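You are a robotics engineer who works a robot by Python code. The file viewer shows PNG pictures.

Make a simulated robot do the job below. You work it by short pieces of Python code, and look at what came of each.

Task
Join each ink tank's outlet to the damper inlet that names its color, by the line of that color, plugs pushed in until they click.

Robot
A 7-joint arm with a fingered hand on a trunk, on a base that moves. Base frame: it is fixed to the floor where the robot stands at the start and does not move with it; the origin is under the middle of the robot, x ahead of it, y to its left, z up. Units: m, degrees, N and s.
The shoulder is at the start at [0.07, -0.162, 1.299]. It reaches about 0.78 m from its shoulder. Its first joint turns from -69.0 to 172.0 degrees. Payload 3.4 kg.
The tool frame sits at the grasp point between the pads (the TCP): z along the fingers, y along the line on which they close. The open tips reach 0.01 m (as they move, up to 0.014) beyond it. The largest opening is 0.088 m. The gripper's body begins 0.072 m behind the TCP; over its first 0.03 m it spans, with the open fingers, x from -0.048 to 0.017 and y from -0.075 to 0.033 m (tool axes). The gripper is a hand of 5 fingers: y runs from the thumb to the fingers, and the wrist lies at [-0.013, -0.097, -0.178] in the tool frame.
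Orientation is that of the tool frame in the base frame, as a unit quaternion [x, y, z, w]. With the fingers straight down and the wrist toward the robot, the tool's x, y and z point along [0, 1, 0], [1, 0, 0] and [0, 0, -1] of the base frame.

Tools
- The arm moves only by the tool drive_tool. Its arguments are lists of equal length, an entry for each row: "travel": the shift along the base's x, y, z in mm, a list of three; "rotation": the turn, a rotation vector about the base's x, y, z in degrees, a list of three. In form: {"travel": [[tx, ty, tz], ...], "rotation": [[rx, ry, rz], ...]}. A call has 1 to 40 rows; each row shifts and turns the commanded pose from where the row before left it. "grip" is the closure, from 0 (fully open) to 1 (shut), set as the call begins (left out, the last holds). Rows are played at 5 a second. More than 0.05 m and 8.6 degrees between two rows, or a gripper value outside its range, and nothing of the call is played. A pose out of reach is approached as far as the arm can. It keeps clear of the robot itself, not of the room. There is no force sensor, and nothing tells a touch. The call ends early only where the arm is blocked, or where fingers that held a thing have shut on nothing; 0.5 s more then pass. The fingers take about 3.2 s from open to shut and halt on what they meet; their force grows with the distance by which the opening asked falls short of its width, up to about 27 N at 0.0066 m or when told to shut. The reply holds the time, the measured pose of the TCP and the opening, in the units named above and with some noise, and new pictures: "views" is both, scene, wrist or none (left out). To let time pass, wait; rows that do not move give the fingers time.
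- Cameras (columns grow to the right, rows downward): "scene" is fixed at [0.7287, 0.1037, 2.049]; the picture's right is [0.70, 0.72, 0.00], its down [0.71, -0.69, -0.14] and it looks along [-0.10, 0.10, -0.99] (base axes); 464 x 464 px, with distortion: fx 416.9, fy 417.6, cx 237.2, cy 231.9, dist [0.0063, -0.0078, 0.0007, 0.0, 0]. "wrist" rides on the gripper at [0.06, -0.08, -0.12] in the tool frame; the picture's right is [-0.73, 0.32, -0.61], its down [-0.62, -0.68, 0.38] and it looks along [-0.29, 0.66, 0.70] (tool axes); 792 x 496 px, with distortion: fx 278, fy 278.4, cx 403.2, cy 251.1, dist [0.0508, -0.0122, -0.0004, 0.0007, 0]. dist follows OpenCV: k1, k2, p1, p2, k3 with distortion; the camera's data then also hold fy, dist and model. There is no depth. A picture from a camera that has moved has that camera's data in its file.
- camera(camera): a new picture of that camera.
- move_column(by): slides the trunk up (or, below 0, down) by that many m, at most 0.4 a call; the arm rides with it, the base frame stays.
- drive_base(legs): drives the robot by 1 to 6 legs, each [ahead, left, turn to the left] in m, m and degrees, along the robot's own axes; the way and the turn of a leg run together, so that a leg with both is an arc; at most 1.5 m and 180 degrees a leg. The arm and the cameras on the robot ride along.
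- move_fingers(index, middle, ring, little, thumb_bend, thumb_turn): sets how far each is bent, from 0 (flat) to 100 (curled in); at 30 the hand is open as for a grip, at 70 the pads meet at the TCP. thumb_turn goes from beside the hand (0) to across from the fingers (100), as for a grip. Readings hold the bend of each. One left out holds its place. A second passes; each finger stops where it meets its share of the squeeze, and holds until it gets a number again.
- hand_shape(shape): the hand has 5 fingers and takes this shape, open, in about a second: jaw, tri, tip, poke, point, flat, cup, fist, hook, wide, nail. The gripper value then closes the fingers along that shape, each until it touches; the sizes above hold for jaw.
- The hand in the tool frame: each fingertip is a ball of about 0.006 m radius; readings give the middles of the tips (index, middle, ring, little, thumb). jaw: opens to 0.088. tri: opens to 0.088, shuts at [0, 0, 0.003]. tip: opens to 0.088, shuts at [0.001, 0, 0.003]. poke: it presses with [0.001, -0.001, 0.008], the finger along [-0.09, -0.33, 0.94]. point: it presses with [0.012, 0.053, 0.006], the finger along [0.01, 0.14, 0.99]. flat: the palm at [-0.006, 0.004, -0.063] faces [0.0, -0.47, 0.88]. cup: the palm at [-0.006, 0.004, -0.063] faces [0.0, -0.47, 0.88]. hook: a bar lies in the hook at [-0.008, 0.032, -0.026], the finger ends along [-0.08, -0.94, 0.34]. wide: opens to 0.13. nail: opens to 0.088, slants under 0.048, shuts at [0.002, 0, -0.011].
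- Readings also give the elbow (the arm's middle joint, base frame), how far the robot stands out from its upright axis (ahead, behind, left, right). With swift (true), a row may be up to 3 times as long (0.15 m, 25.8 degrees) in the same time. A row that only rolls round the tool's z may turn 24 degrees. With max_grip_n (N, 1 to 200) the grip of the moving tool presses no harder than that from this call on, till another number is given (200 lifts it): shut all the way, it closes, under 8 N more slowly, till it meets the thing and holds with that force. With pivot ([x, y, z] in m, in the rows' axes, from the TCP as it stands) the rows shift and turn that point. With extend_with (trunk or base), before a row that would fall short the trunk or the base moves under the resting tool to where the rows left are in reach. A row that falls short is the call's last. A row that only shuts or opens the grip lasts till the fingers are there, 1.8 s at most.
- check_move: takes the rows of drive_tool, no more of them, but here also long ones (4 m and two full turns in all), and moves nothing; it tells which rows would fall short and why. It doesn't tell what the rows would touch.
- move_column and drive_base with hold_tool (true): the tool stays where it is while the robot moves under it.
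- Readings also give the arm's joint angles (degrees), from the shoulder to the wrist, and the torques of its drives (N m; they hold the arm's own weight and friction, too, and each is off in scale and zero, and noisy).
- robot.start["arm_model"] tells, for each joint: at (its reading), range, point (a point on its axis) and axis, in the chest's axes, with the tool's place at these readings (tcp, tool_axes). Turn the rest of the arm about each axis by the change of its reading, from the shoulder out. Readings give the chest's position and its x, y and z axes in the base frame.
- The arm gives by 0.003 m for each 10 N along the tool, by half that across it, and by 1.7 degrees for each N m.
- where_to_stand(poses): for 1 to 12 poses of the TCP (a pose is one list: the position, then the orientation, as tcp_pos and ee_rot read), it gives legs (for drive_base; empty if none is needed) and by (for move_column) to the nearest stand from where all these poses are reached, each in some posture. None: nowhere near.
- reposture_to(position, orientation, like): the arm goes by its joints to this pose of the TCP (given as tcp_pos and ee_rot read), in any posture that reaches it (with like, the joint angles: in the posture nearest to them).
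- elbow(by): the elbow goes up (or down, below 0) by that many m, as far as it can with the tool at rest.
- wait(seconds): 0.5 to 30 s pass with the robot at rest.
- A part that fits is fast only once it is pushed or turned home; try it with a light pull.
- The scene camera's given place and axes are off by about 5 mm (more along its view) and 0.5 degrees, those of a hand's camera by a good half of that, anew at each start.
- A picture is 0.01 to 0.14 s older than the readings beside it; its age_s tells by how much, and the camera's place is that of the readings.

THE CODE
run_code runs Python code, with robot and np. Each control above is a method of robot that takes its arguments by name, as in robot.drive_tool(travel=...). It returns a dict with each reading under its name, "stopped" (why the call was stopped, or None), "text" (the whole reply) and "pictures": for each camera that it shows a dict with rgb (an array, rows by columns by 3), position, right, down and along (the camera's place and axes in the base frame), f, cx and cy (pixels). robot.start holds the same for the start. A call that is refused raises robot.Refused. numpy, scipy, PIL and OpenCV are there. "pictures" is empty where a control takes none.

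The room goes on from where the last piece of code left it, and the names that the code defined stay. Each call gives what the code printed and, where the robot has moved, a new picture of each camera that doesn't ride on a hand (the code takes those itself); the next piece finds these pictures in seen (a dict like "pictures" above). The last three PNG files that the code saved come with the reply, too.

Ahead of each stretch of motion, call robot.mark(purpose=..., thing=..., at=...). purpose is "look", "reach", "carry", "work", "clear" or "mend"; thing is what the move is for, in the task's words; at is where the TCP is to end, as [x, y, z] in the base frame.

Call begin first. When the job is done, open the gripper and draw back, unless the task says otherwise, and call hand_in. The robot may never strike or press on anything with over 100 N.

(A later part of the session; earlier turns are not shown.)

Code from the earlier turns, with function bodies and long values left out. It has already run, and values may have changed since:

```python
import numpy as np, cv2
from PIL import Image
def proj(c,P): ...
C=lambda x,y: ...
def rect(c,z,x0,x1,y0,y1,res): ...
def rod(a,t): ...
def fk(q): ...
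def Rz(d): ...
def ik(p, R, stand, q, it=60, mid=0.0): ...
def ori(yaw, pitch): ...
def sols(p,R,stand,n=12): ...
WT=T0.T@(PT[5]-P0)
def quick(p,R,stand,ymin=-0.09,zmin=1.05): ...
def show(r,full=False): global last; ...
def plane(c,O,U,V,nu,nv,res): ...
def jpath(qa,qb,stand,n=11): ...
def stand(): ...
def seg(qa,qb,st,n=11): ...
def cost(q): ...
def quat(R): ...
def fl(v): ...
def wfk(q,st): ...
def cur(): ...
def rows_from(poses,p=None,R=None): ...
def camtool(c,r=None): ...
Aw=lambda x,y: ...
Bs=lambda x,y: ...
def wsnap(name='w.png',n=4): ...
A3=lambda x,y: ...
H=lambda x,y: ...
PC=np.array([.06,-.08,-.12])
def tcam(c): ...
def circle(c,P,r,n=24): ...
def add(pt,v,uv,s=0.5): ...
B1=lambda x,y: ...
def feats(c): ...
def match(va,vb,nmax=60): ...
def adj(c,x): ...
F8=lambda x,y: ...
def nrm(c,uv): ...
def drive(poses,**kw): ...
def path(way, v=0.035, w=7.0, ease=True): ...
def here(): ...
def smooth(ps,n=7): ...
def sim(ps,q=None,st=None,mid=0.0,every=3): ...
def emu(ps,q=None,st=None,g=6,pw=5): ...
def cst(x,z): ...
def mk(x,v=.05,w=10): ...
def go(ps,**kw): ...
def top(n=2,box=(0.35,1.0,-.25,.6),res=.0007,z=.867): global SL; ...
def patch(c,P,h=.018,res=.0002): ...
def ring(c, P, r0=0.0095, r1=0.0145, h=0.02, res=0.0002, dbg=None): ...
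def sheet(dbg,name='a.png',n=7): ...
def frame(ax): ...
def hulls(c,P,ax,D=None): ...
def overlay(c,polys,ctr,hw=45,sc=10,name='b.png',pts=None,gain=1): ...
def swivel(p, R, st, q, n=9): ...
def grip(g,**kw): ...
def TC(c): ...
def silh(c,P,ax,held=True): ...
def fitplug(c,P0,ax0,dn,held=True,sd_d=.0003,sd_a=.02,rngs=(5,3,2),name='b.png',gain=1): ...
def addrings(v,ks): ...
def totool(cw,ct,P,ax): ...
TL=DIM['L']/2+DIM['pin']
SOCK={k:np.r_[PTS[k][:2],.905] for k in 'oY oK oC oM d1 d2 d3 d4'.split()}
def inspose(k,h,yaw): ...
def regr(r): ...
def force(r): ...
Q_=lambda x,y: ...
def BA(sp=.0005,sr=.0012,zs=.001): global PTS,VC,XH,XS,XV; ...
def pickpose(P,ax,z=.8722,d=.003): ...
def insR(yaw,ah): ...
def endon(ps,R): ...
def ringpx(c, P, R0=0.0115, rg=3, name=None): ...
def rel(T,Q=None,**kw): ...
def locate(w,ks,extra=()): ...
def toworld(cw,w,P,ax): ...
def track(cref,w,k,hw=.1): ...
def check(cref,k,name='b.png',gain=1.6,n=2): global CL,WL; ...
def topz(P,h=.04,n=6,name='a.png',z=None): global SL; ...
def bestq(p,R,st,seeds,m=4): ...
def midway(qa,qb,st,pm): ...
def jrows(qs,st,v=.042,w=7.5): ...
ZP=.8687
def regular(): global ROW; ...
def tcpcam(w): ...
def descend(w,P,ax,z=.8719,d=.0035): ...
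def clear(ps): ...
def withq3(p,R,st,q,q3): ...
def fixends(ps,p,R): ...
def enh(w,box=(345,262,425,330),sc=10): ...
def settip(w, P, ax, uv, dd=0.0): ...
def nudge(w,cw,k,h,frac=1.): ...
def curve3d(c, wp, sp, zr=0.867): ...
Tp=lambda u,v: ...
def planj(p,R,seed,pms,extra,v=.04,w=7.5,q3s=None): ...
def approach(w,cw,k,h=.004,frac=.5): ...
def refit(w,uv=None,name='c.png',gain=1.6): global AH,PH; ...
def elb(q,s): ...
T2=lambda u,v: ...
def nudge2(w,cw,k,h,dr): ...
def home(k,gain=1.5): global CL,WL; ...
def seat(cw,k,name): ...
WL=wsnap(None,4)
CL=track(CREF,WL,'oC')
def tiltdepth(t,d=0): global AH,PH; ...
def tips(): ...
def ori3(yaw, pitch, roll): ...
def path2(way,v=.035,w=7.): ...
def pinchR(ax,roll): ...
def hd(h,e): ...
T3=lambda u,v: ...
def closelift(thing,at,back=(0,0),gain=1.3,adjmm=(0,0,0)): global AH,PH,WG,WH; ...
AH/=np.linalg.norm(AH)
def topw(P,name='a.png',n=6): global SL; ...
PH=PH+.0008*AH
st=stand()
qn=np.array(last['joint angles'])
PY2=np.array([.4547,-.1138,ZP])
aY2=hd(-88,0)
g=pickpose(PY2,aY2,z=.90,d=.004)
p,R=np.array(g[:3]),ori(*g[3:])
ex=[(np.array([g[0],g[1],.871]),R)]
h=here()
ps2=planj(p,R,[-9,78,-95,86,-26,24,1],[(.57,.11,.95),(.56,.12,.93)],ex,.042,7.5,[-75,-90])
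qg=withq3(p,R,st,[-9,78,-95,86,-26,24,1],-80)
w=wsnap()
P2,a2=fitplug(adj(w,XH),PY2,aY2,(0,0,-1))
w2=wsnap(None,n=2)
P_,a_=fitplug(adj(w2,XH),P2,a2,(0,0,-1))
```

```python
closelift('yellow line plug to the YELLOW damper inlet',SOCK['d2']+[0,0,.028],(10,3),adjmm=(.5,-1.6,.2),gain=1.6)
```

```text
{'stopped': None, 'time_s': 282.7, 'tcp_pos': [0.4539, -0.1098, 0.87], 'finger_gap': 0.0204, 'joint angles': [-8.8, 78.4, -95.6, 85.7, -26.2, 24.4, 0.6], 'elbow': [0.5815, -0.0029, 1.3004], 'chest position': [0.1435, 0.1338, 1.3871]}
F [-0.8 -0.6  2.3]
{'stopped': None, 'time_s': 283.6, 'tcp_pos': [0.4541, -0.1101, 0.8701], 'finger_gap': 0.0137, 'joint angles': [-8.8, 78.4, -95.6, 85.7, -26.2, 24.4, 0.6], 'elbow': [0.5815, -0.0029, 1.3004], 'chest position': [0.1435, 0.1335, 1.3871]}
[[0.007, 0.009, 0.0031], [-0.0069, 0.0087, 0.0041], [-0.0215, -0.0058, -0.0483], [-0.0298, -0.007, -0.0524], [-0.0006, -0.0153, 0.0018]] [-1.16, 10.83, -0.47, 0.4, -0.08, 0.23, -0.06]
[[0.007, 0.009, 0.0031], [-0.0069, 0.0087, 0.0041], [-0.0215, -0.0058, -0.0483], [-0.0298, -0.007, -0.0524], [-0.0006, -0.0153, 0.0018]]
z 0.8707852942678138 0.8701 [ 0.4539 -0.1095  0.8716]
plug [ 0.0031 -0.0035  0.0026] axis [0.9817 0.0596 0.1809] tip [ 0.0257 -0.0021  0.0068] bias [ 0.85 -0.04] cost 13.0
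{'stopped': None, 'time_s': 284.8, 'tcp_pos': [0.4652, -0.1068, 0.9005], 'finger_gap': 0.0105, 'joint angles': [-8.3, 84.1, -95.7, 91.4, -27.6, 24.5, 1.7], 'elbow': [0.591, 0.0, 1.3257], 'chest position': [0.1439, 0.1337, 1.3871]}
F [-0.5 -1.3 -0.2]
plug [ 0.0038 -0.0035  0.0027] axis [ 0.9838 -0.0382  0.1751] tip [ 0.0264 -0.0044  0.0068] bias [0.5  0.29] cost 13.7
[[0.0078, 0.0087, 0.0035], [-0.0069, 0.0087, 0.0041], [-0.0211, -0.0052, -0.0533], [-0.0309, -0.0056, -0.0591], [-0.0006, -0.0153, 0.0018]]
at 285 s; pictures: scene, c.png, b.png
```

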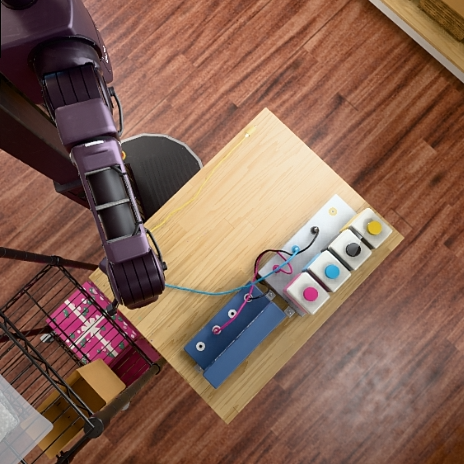

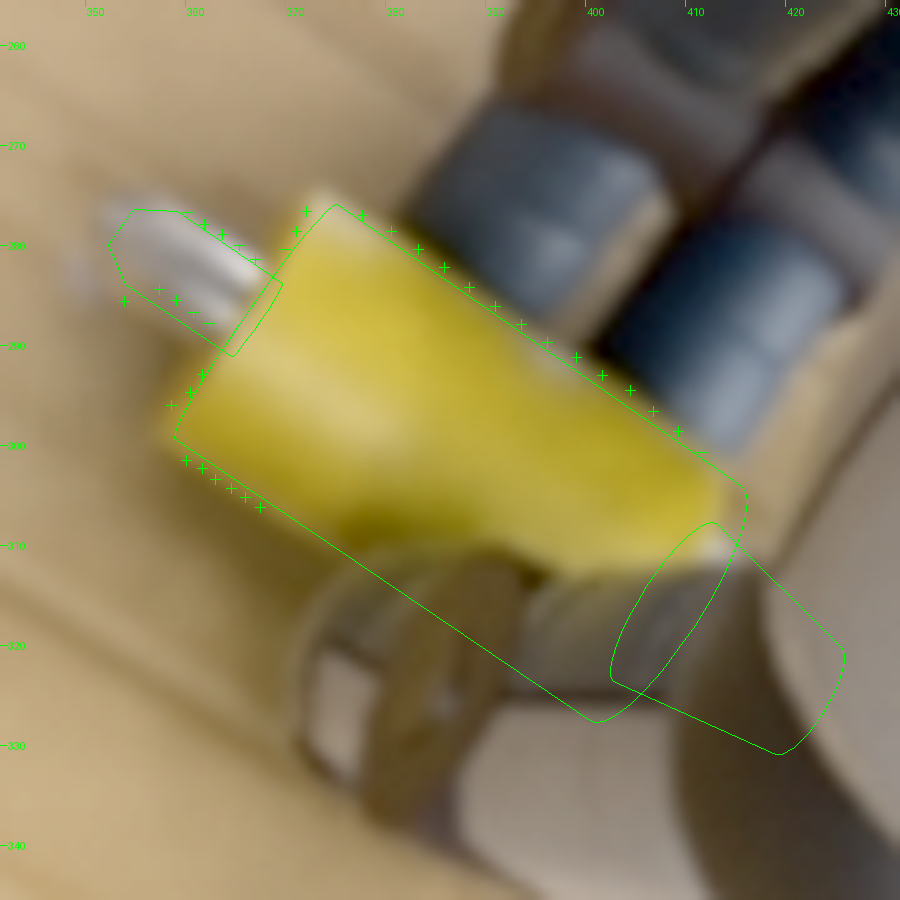

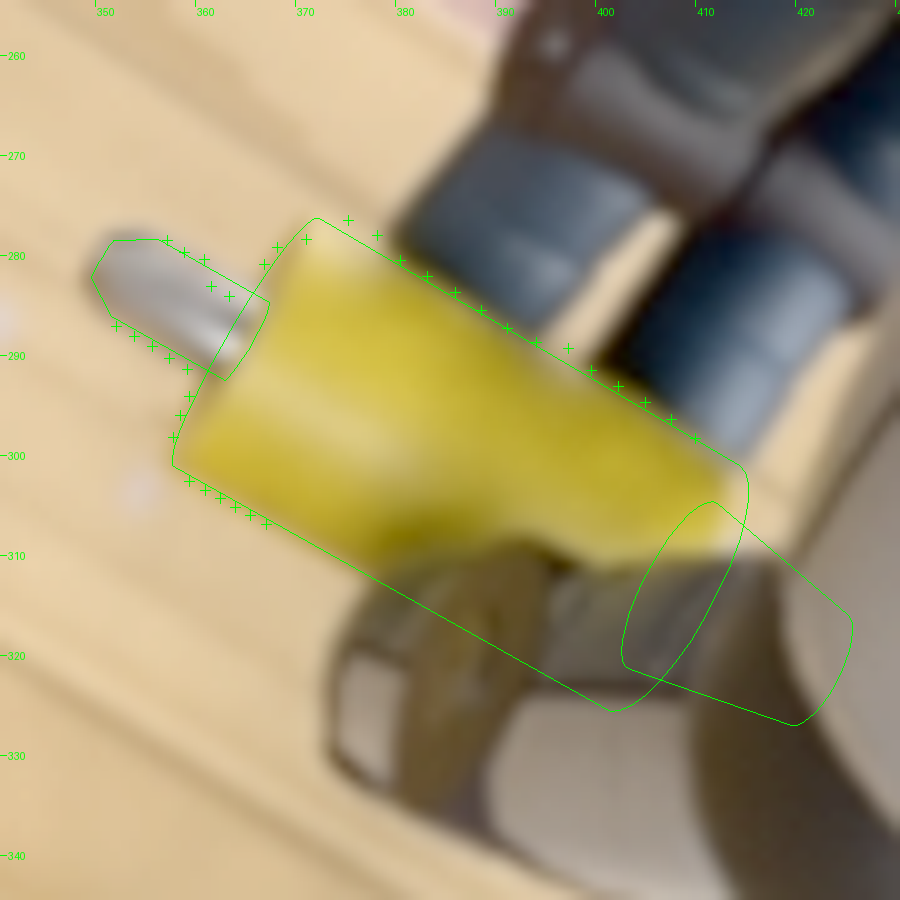

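```python
AH=AH*[1,0,1];AH/=np.linalg.norm(AH)
p,R=inspose('d2',.028,84);p=p+[-.002,0,0];h=here();ex=[inspose('d2',-.02,84)]
for way in ([(.54,-.07,.935,160,-18),(.66,.02,.958,112,-56),(.725,.048,.962,90,-76)],[(.55,-.06,.935,150,-15),(.67,.025,.958,105,-52),(.725,.048,.962,88,-74)]):
    ps=endon(path([h]+way+[(*p,84,-80)],v=.03,w=6.5),R);t=robot.check_move(**rows_from(ps+ex))['text'].split('\n')[0];print(len(ps),clear(ps),t)
    q=np.array(last['joint angles']);st=stand();out=[]
    for x,Q in ps:
        q,e_,pts=ik(x,Q,st,q);out.append((q.round(0),pts[3].round(2)))
    for o in out[::4]+out[-1:]: print('  ',*o)
ps2=planj(p,R,[-30,90,-55,85,-60,-70,90],[(.62,.0,.96),(.62,.03,.96)],ex,.03,6.5,[-55,-40])
if ps2:
    for x,Q in ps2[::2]: print(x.round(3),(x+Q@PC).round(3),(x+Q@WT).round(3))
```

```text
23 [ 0.054 -0.012] every row is in reach
   [-11.  85. -94.  91. -20.  25.  -6.] [ 0.59 -0.01  1.33]
   [-23.  86. -89.  79.  24.  51. -45.] [ 0.59 -0.01  1.34]
   [-28.  82. -89.  69.  49.  74. -54.] [ 0.58 -0.02  1.33]
   [-32.  81. -83.  74.  72.  81. -59.] [ 0.58 -0.03  1.32]
   [-43.  77. -61.  80.  91.  81. -70.] [ 0.57 -0.04  1.31]
   [-39.  70. -47.  79. 107.  79. -88.] [ 0.55 -0.04  1.28]
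   [-35.  68. -45.  75. 110.  76. -89.] [ 0.55 -0.04  1.26]
23 [0.062 0.003] every row is in reach
   [-10.  85. -94.  91. -21.  25.  -4.] [ 0.59 -0.01  1.33]
   [-21.  87. -89.  80.  23.  48. -36.] [ 0.59 -0.01  1.34]
   [-26.  85. -89.  74.  50.  68. -46.] [ 0.59 -0.02  1.34]
   [-28.  84. -87.  79.  75.  76. -53.] [ 0.59 -0.02  1.33]
   [-26.  82. -82.  86.  99.  80. -67.] [ 0.58 -0.02  1.32]
   [-35.  72. -53.  81. 111.  81. -87.] [ 0.56 -0.04  1.28]
   [-31.  69. -52.  75. 112.  78. -89.] [ 0.55 -0.03  1.27]
[-29.  70. -55.  75. -66. -79.  92.] [-16. 103. -74. 107. -47.  -2.  47.] 24 [0.148 0.05 ] box [ 0.471 -0.104  0.908] [0.766 0.086 0.961] camz 0.923 every row is in reach
[ 0.471 -0.104  0.908] [ 0.551 -0.139  1.037] [ 0.565 -0.057  1.081]
[ 0.502 -0.084  0.939] [ 0.567 -0.12   1.076] [ 0.583 -0.038  1.119]
[ 0.549 -0.055  0.956] [ 0.582 -0.095  1.103] [ 0.597 -0.014  1.149]
[ 0.592 -0.024  0.959] [ 0.593 -0.072  1.108] [0.606 0.005 1.16 ]
[0.63  0.011 0.958] [ 0.601 -0.051  1.098] [0.611 0.02  1.16 ]
[0.664 0.04  0.951] [ 0.608 -0.035  1.076] [0.615 0.027 1.147]
[0.694 0.062 0.944] [ 0.615 -0.023  1.049] [0.617 0.027 1.129]
[0.721 0.078 0.941] [ 0.622 -0.014  1.021] [0.617 0.024 1.107]
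[0.742 0.086 0.941] [ 0.627 -0.007  0.993] [0.614 0.018 1.083]
[0.758 0.085 0.945] [ 0.631 -0.003  0.967] [0.608 0.008 1.058]
[0.766 0.076 0.952] [ 0.631 -0.003  0.943] [ 0.597 -0.005  1.032]
[0.765 0.061 0.959] [ 0.628 -0.008  0.926] [ 0.584 -0.018  1.009]
at 285 s; pictures: scene
```

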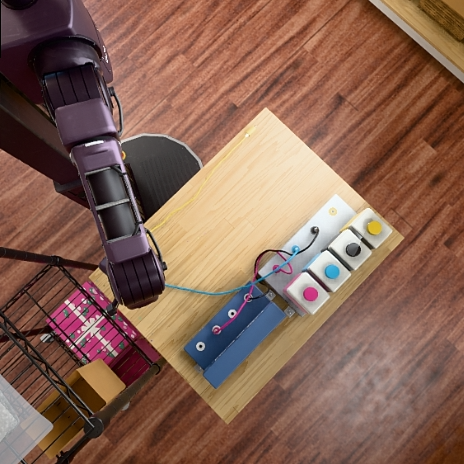

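```python
def resample(ps,v,w):
    return path2([cur()]+list(ps),v,w)
qn=np.array(last['joint angles']);pa=p+[-.04,-.003,.003]
for pm in [(.60,-.03,.96),(.60,-.045,.96),(.61,-.02,.965)]:
    qg=withq3(pa,R,st,[-30,90,-55,85,-60,-70,90],-50);qm=midway(qn,qg,st,np.array(pm));ps=fixends(jrows([qn,qm,qg],st,.03,6.5),pa,R)
    n=len(ps);ps=[(x+(p-pa)*max(0,(i-(n-7))/8)**1.5,Q) for i,(x,Q) in enumerate(ps)]+[(p,R)];ps=resample(ps,.028,6.5)
    t=robot.check_move(**rows_from(ps+ex))['text'].split('\n')[0];print(qg.round(0),len(ps),clear(ps),t)
    if 'every row' in t:
        for x,Q in ps[1::2]+ps[-1:]: print(x.round(3),'pip',(x+Q@[0,.043,-.023]).round(3),'tip',(x+Q@(PH+TL*AH)).round(3))
        break
```

```text
[-36.  69. -50.  83. -68. -84.  86.] 25 [0.144 0.048] every row is in reach
[ 0.48  -0.105  0.923] pip [ 0.436 -0.101  0.945] tip [ 0.483 -0.132  0.922]
[ 0.518 -0.09   0.957] pip [ 0.472 -0.082  0.97 ] tip [ 0.52  -0.117  0.957]
[ 0.562 -0.062  0.963] pip [ 0.514 -0.051  0.967] tip [ 0.561 -0.09   0.963]
[ 0.6   -0.028  0.959] pip [ 0.554 -0.013  0.956] tip [ 0.598 -0.056  0.956]
[0.632 0.005 0.948] pip [0.588 0.024 0.941] tip [ 0.629 -0.022  0.942]
[0.658 0.033 0.938] pip [0.617 0.057 0.928] tip [0.653 0.008 0.928]
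[0.68  0.055 0.933] pip [0.642 0.085 0.922] tip [0.674 0.033 0.918]
[0.698 0.071 0.932] pip [0.664 0.105 0.922] tip [0.692 0.052 0.913]
[0.712 0.078 0.935] pip [0.683 0.117 0.928] tip [0.707 0.063 0.913]
[0.725 0.078 0.943] pip [0.7   0.12  0.939] tip [0.722 0.067 0.918]
[0.737 0.068 0.953] pip [0.716 0.112 0.954] tip [0.736 0.062 0.926]
[0.754 0.056 0.962] pip [0.736 0.101 0.966] tip [0.756 0.052 0.934]
[0.763 0.057 0.961] pip [0.745 0.102 0.965] tip [0.765 0.053 0.934]
at 285 s; pictures: scene
```

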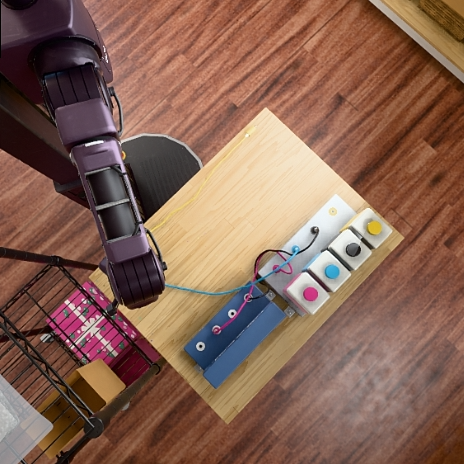

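```python
for k in (.6,.35,0):
    ps3=[(x+(np.array([0,-k*max(0,x[1]-.057),k*max(0,.961-x[2])]) if i>5 else 0),Q) for i,(x,Q) in enumerate(ps)]
    t=robot.check_move(**rows_from(ps3+ex))['text'].split('\n')[0];print(k,t)
    if 'every row' in t: break
r=go(ps3);W=wsnap();topw(SOCK['d2']);overlay(TC(W),hulls(TC(W),PH,AH),proj(TC(W),PH),45,10,'c.png',gain=1.5);print(r['fingertips'])
```

```text
0.6 every row is in reach
{'stopped': None, 'time_s': 290.3, 'tcp_pos': [0.7628, 0.0565, 0.9586], 'finger_gap': 0.0105, 'joint angles': [-29.1, 69.5, -54.4, 74.7, -66.3, -78.6, 91.5], 'elbow': [0.5522, -0.0264, 1.2673], 'chest position': [0.1433, 0.1337, 1.386]}
[[0.0067, 0.0081, 0.0029], [-0.0069, 0.0087, 0.0041], [-0.0204, -0.0041, -0.055], [-0.0308, -0.005, -0.0586], [-0.0009, -0.0155, 0.0014]]
at 290 s; pictures: scene, w.png, a.png, c.png
```

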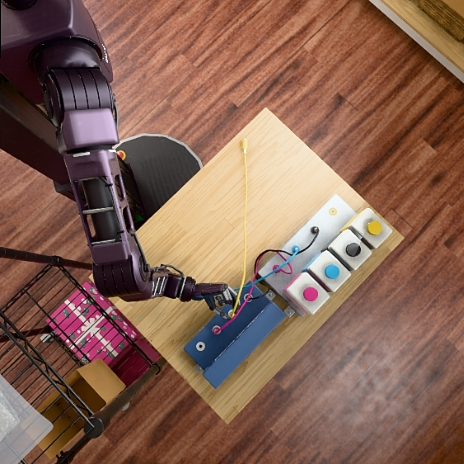

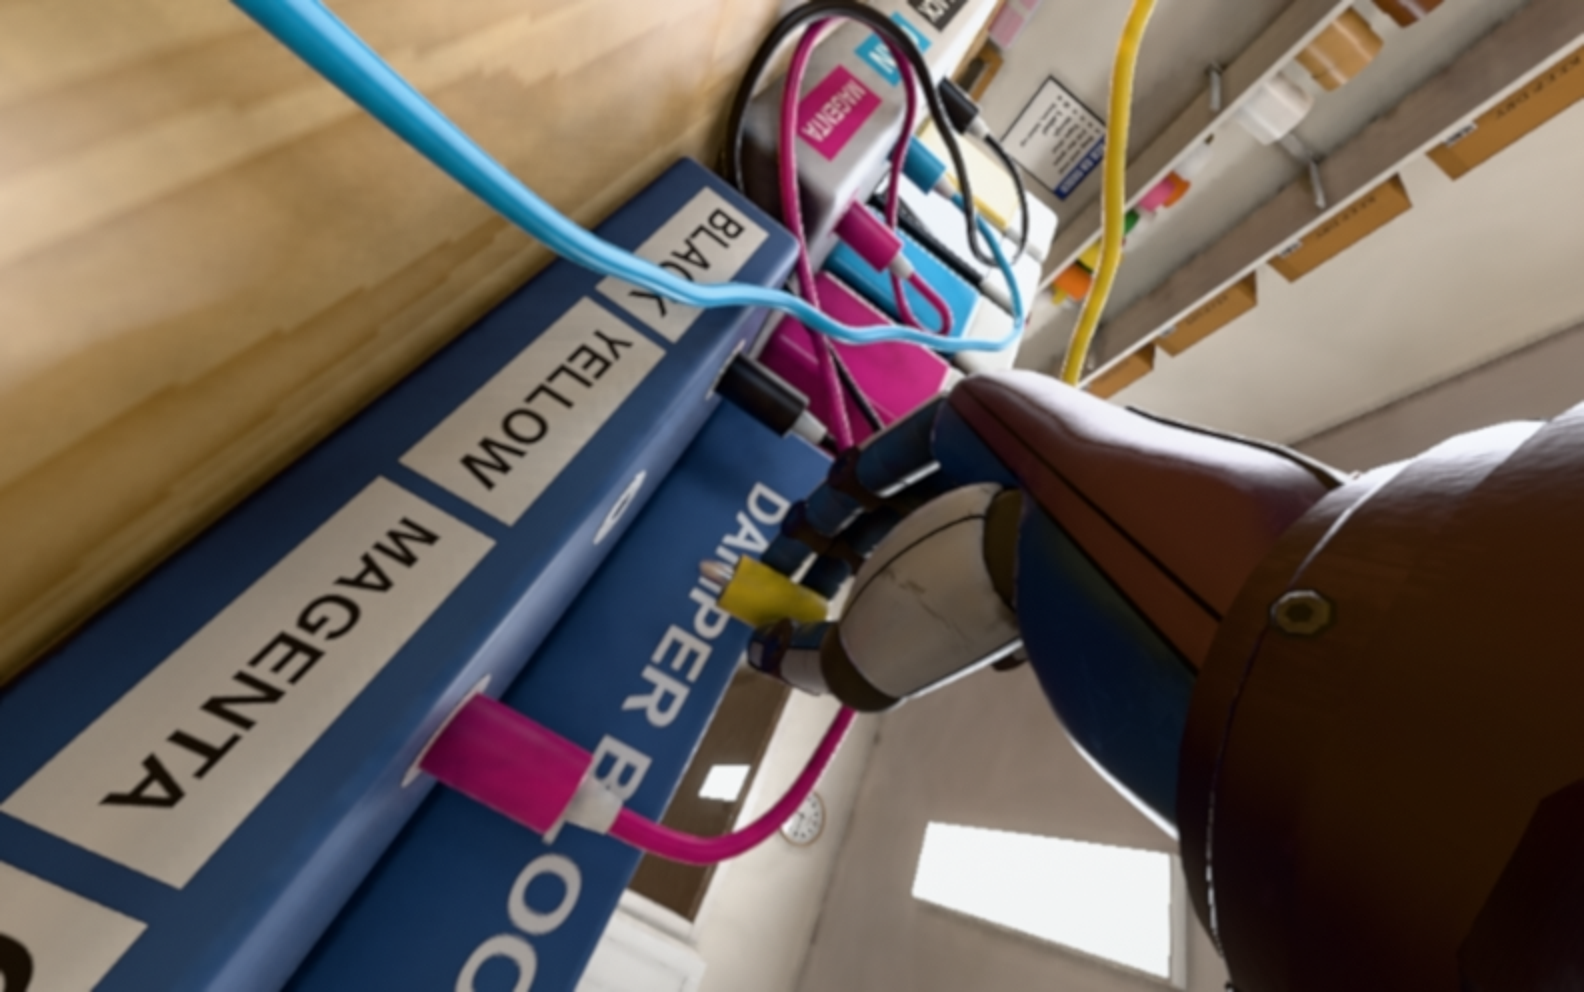

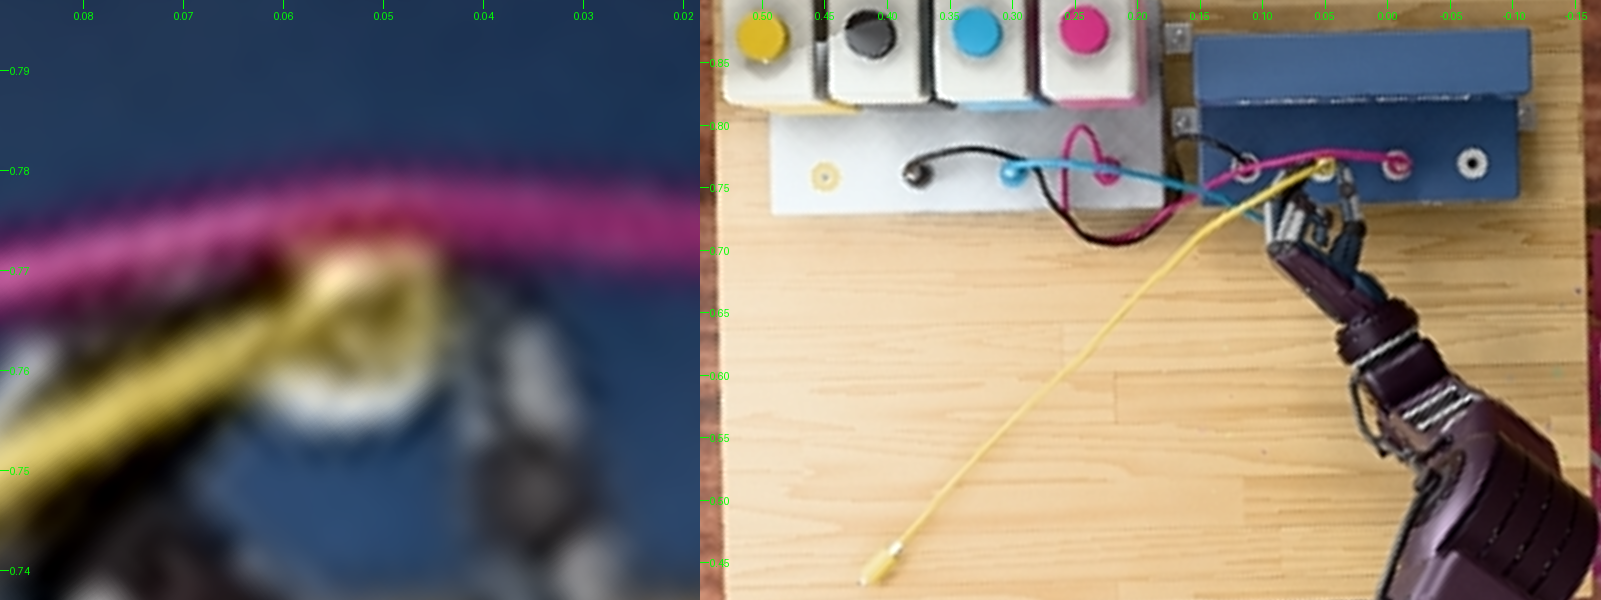

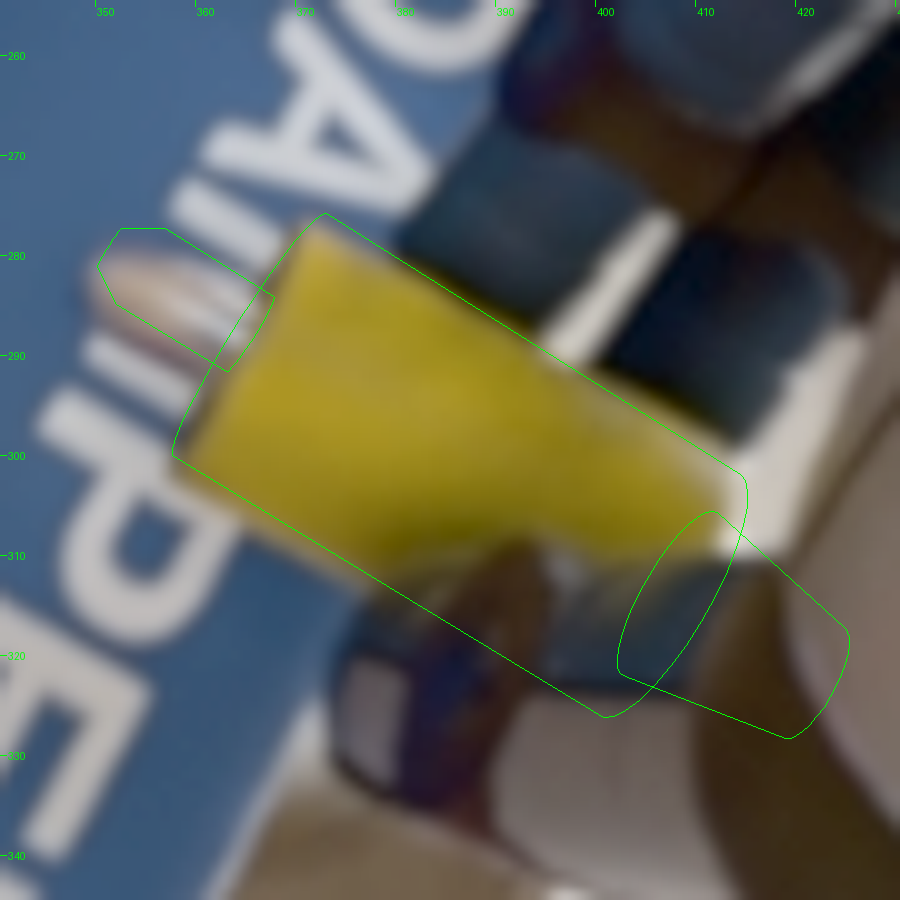

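```python
refit(W,(352.3,283.2));cw=locate(W,['d2']);CREF=cw
Pw,aw=toworld(cw,W,PH,AH);print(Pw,Pw-.025*aw)
r=approach(W,cw,'d2',h=.0045,frac=.5);e=check(CREF,'d2',n=4);Image.fromarray(np.hstack([np.array(seat(CL,'d2',None)),np.array(seat(cw,'d3',None)),np.array(seat(cw,'d1',None))])).save('c.png');topw(SOCK['d2']);tips()
Pw,aw=toworld(CL,WL,PH,AH);print(Pw,Pw-.025*aw,CL['position'])
```

```text
plug [ 0.0036 -0.0036  0.0027] axis [ 0.982  -0.0713  0.1751] tip [ 0.0262 -0.0052  0.0067] bias [0.46 0.78] cost 13.7
pose corr [-0.09  0.12 -0.03  0.12  0.09  0.04] res [-0.  0.]
[0.7651 0.0522 0.9547] [0.7653 0.0541 0.9796]
move [  2.0359   1.8662 -21.547 ] [ 2.1588 -0.2874  0.    ] cam at home 0.8779649282336149
{'stopped': None, 'time_s': 292.1, 'tcp_pos': [0.7646, 0.0579, 0.9378], 'finger_gap': 0.0106, 'joint angles': [-30.6, 61.8, -44.6, 66.4, -74.7, -73.3, 94.0], 'elbow': [0.5299, -0.0345, 1.237], 'chest position': [0.1433, 0.1337, 1.3864]}
F [-2.  -0.3  0.7]
track n 75 corr [-0.11  1.55  0.58 -0.23  0.02  0.82] med res 0.03
tip-socket mm [-0.61  0.83  5.13] [-0.0018 -0.0361 -0.9993]
[0.7674 0.0668 0.931 ]
[0.771  0.0666 0.9442]
[0.7657 0.0446 0.9367]
[0.7665 0.0551 0.9336] [0.7665 0.056  0.9586] [ 0.6264 -0.008   0.8975]
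at 292 s; pictures: scene, b.png, c.png, a.png
```

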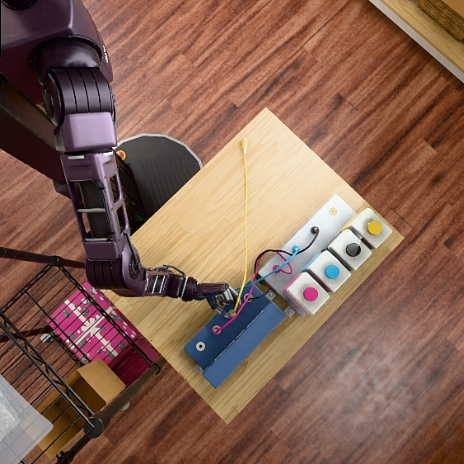

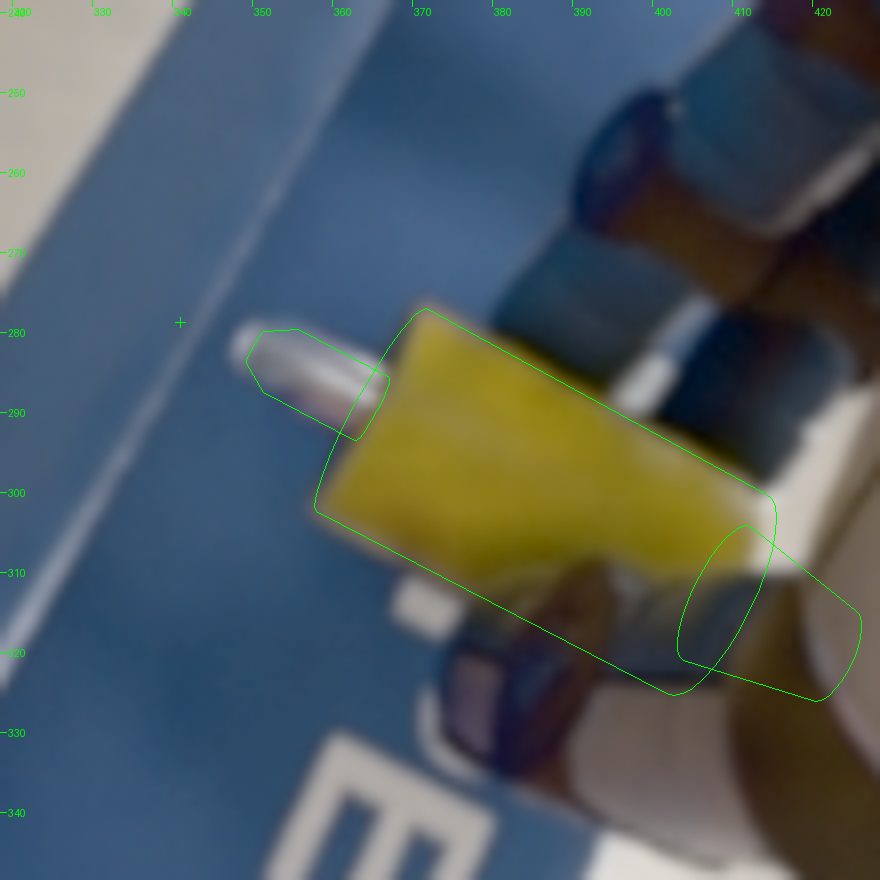

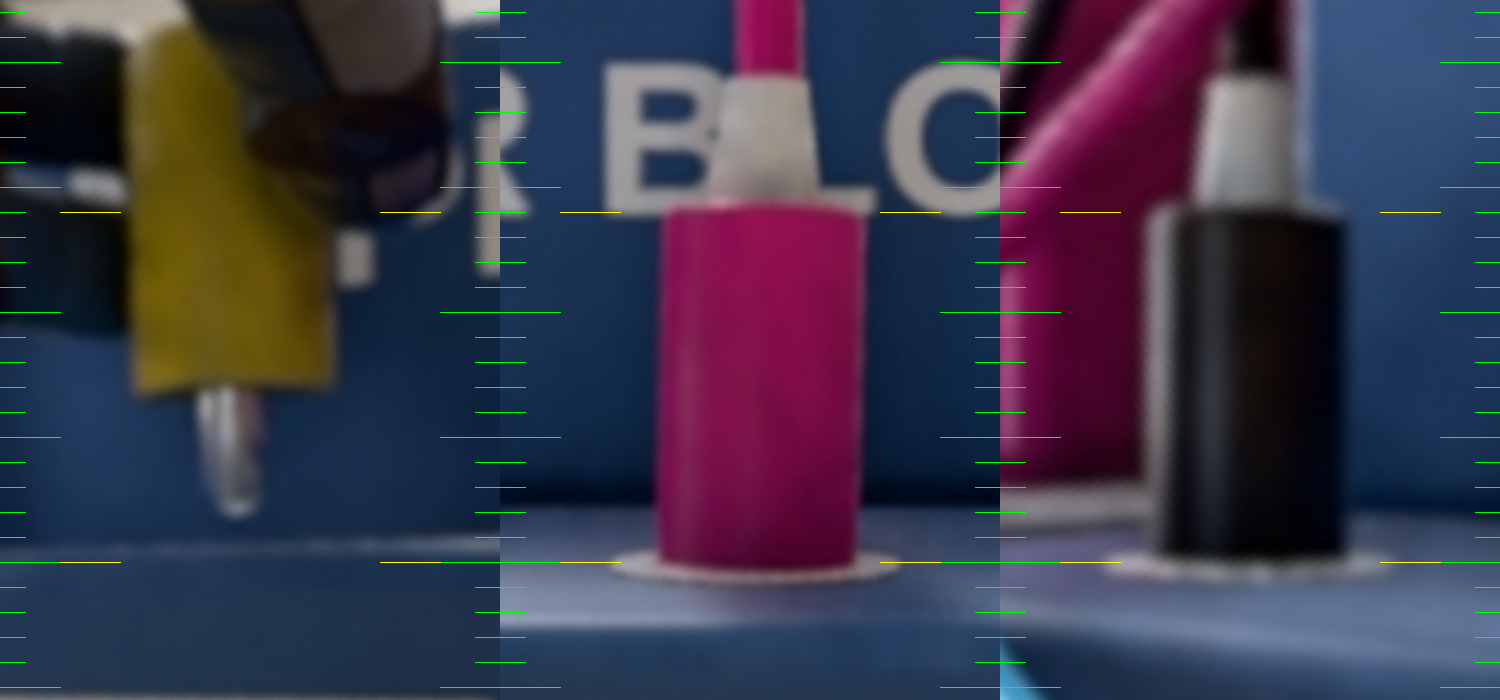

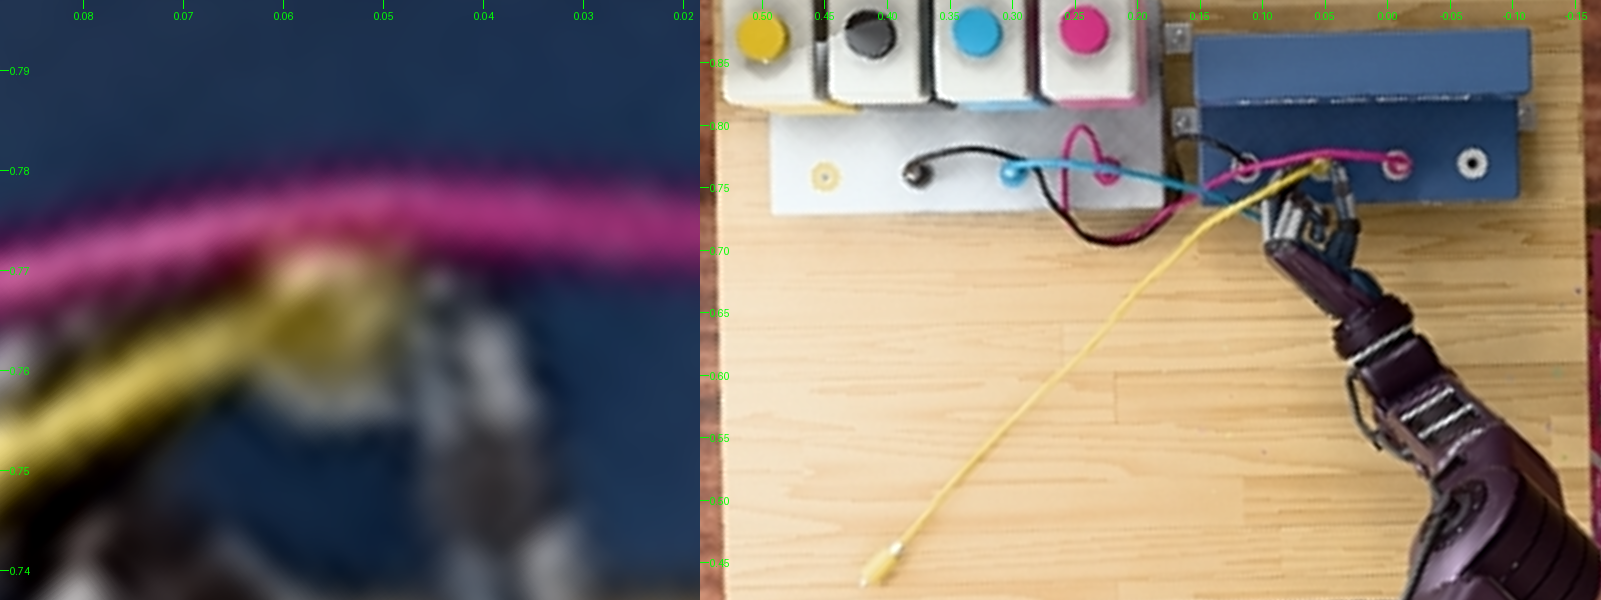

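```python
robot.mark(purpose='work',thing='yellow line plug into the YELLOW damper inlet',at=fl(np.array(last['tcp_pos'])+[0,0,-.017]))
r=rel([[.1,-1.1,0],[0,0,-2.2],[0,0,-3],[0,0,-2.6]]);e=check(CREF,'d2',n=3);seat(CL,'d2','c.png');print(r['fingertips'])
```

```text
{'stopped': None, 'time_s': 293.4, 'tcp_pos': [0.7643, 0.0575, 0.9317], 'finger_gap': 0.0103, 'joint angles': [-31.2, 59.2, -40.7, 63.4, -78.4, -71.0, 94.8], 'elbow': [0.5196, -0.0372, 1.2245], 'chest position': [0.1404, 0.1344, 1.3869]}
F [-1.7  0.2  5.1]
track n 75 corr [ 0.24 -0.63 -0.31 -0.87  0.37  0.87] med res 0.03
tip-socket mm [-0.13 -0.13 -0.96] [ 0.0007 -0.0365 -0.9993]
[[0.0067, 0.0081, 0.0029], [-0.0077, 0.0077, 0.0031], [-0.0204, -0.0041, -0.055], [-0.0308, -0.005, -0.0586], [-0.0009, -0.0153, 0.002]]
at 294 s; pictures: scene, b.png, c.png
```

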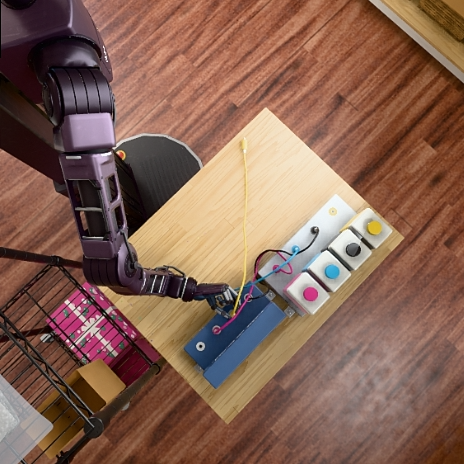

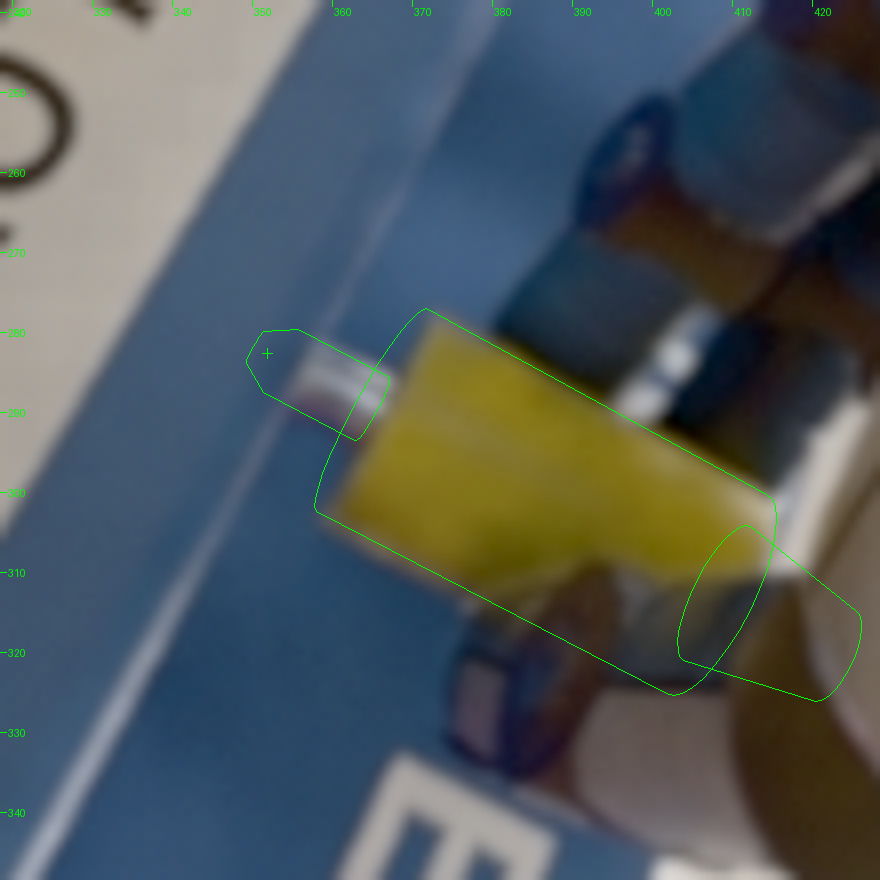

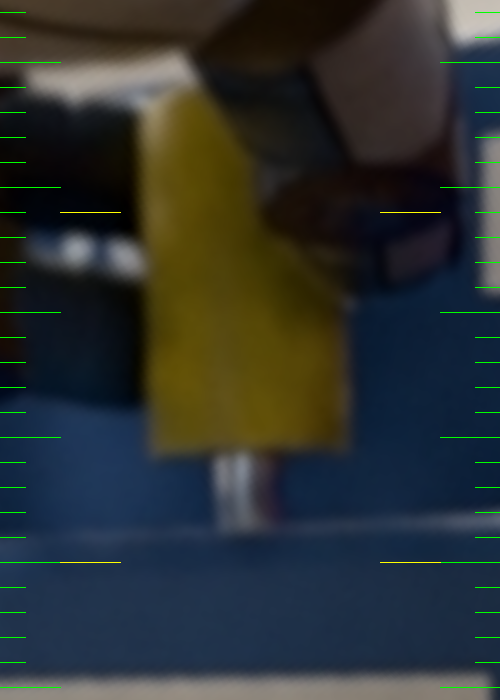

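```python
a0=np.array(seat(CL,'d2',None))
r=rel([[-.3,0,-1.6],[0,0,-1.6]]);e=check(CREF,'d2',n=3);Image.fromarray(np.hstack([a0,np.array(seat(CL,'d2',None))])).save('c.png');print(r['fingertips'])
```

```text
{'stopped': None, 'time_s': 294.2, 'tcp_pos': [0.7657, 0.0581, 0.9306], 'finger_gap': 0.0106, 'joint angles': [-30.6, 58.6, -40.9, 62.4, -78.9, -70.8, 95.3], 'elbow': [0.5178, -0.035, 1.225], 'chest position': [0.1405, 0.1333, 1.3864]}
F [-2.4  0.2  9. ]
track n 75 corr [-0.22  0.33  0.64  0.08 -0.76 -1.05] med res 0.03
tip-socket mm [ 0.02  0.59 -2.48] [ 0.0019 -0.0348 -0.9994]
[[0.0069, 0.0069, 0.0031], [-0.0084, 0.0085, 0.0029], [-0.0204, -0.0041, -0.055], [-0.0308, -0.005, -0.0586], [-0.0024, -0.015, 0.002]]
at 294 s; pictures: scene, b.png, c.png
```

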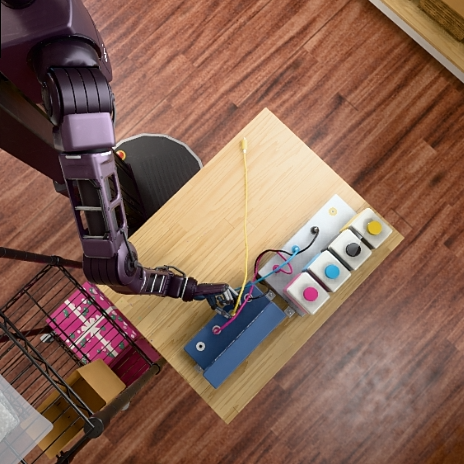

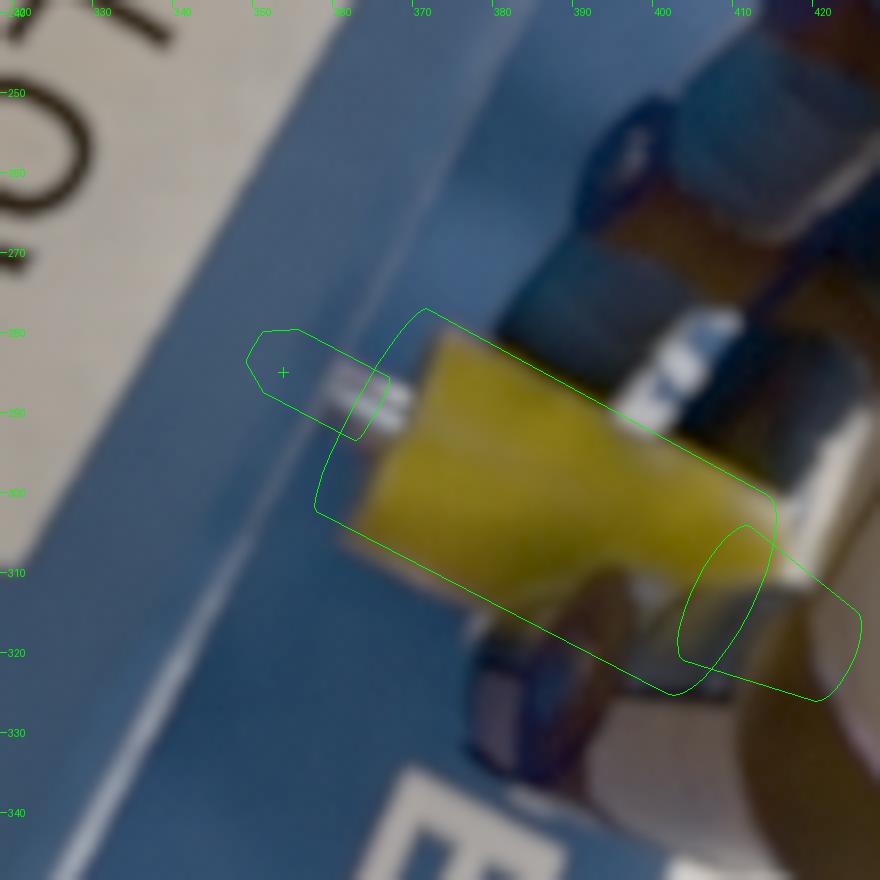

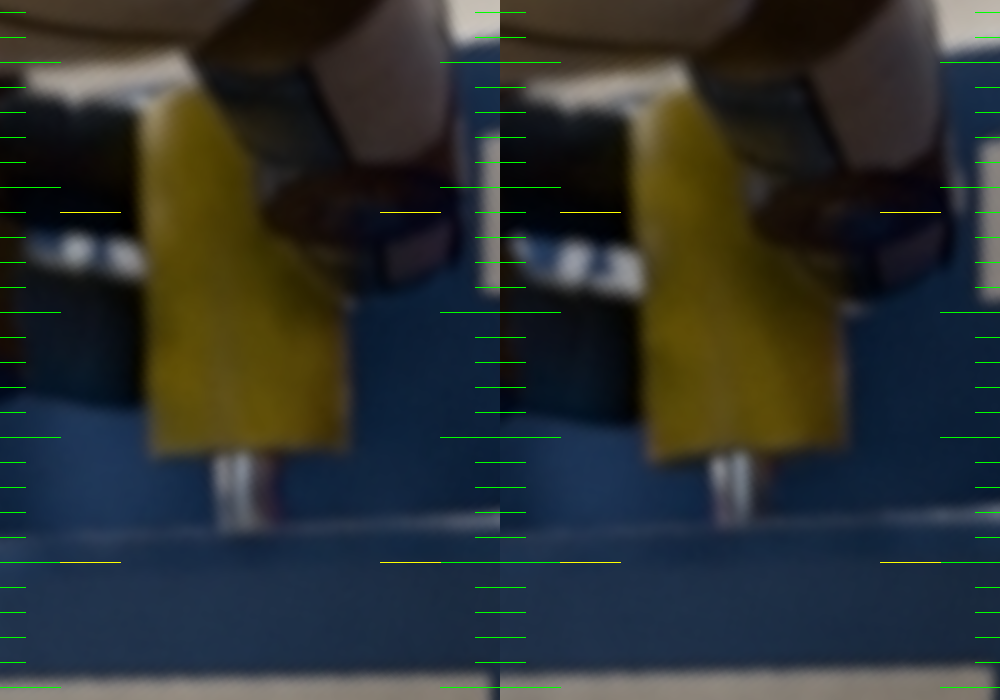

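```python
robot.mark(purpose='mend',thing='yellow line plug, off the lip and into the YELLOW inlet',at=fl(np.array(last['tcp_pos'])+[-.0015,0,-.003]))
r=rel([[0,0,5.8],[0,0,0],[-1.5,-.7,0]]);e=check(CREF,'d2',n=3);Image.fromarray(np.hstack([a0,np.array(seat(CL,'d2',None))])).save('c.png');print(r['fingertips']);topw(SOCK['d2'],n=8)
Pw,aw=toworld(CL,WL,PH,AH);print(Pw,Pw-.014*aw,SOCK['d2'])
```

```text
{'stopped': None, 'time_s': 295.2, 'tcp_pos': [0.7626, 0.0571, 0.9322], 'finger_gap': 0.0101, 'joint angles': [-31.8, 59.5, -40.5, 64.5, -78.0, -71.2, 94.4], 'elbow': [0.5209, -0.0387, 1.2288], 'chest position': [0.1422, 0.134, 1.387]}
F [-1.2 -1.   0.7]
track n 74 corr [-0.72  1.19 -0.1   0.38 -0.9  -1.47] med res 0.02
tip-socket mm [-1.35 -0.53 -0.25] [-0.0041 -0.0364 -0.9993]
[[0.0056, 0.0083, 0.0027], [-0.01, 0.0069, 0.0018], [-0.0204, -0.0041, -0.055], [-0.0308, -0.005, -0.0586], [-0.0001, -0.0149, 0.0021]]
[0.7658 0.0537 0.9283] [0.7658 0.0542 0.9422] [0.767  0.0534 0.9055]
at 296 s; pictures: scene, b.png, c.png, a.png
```

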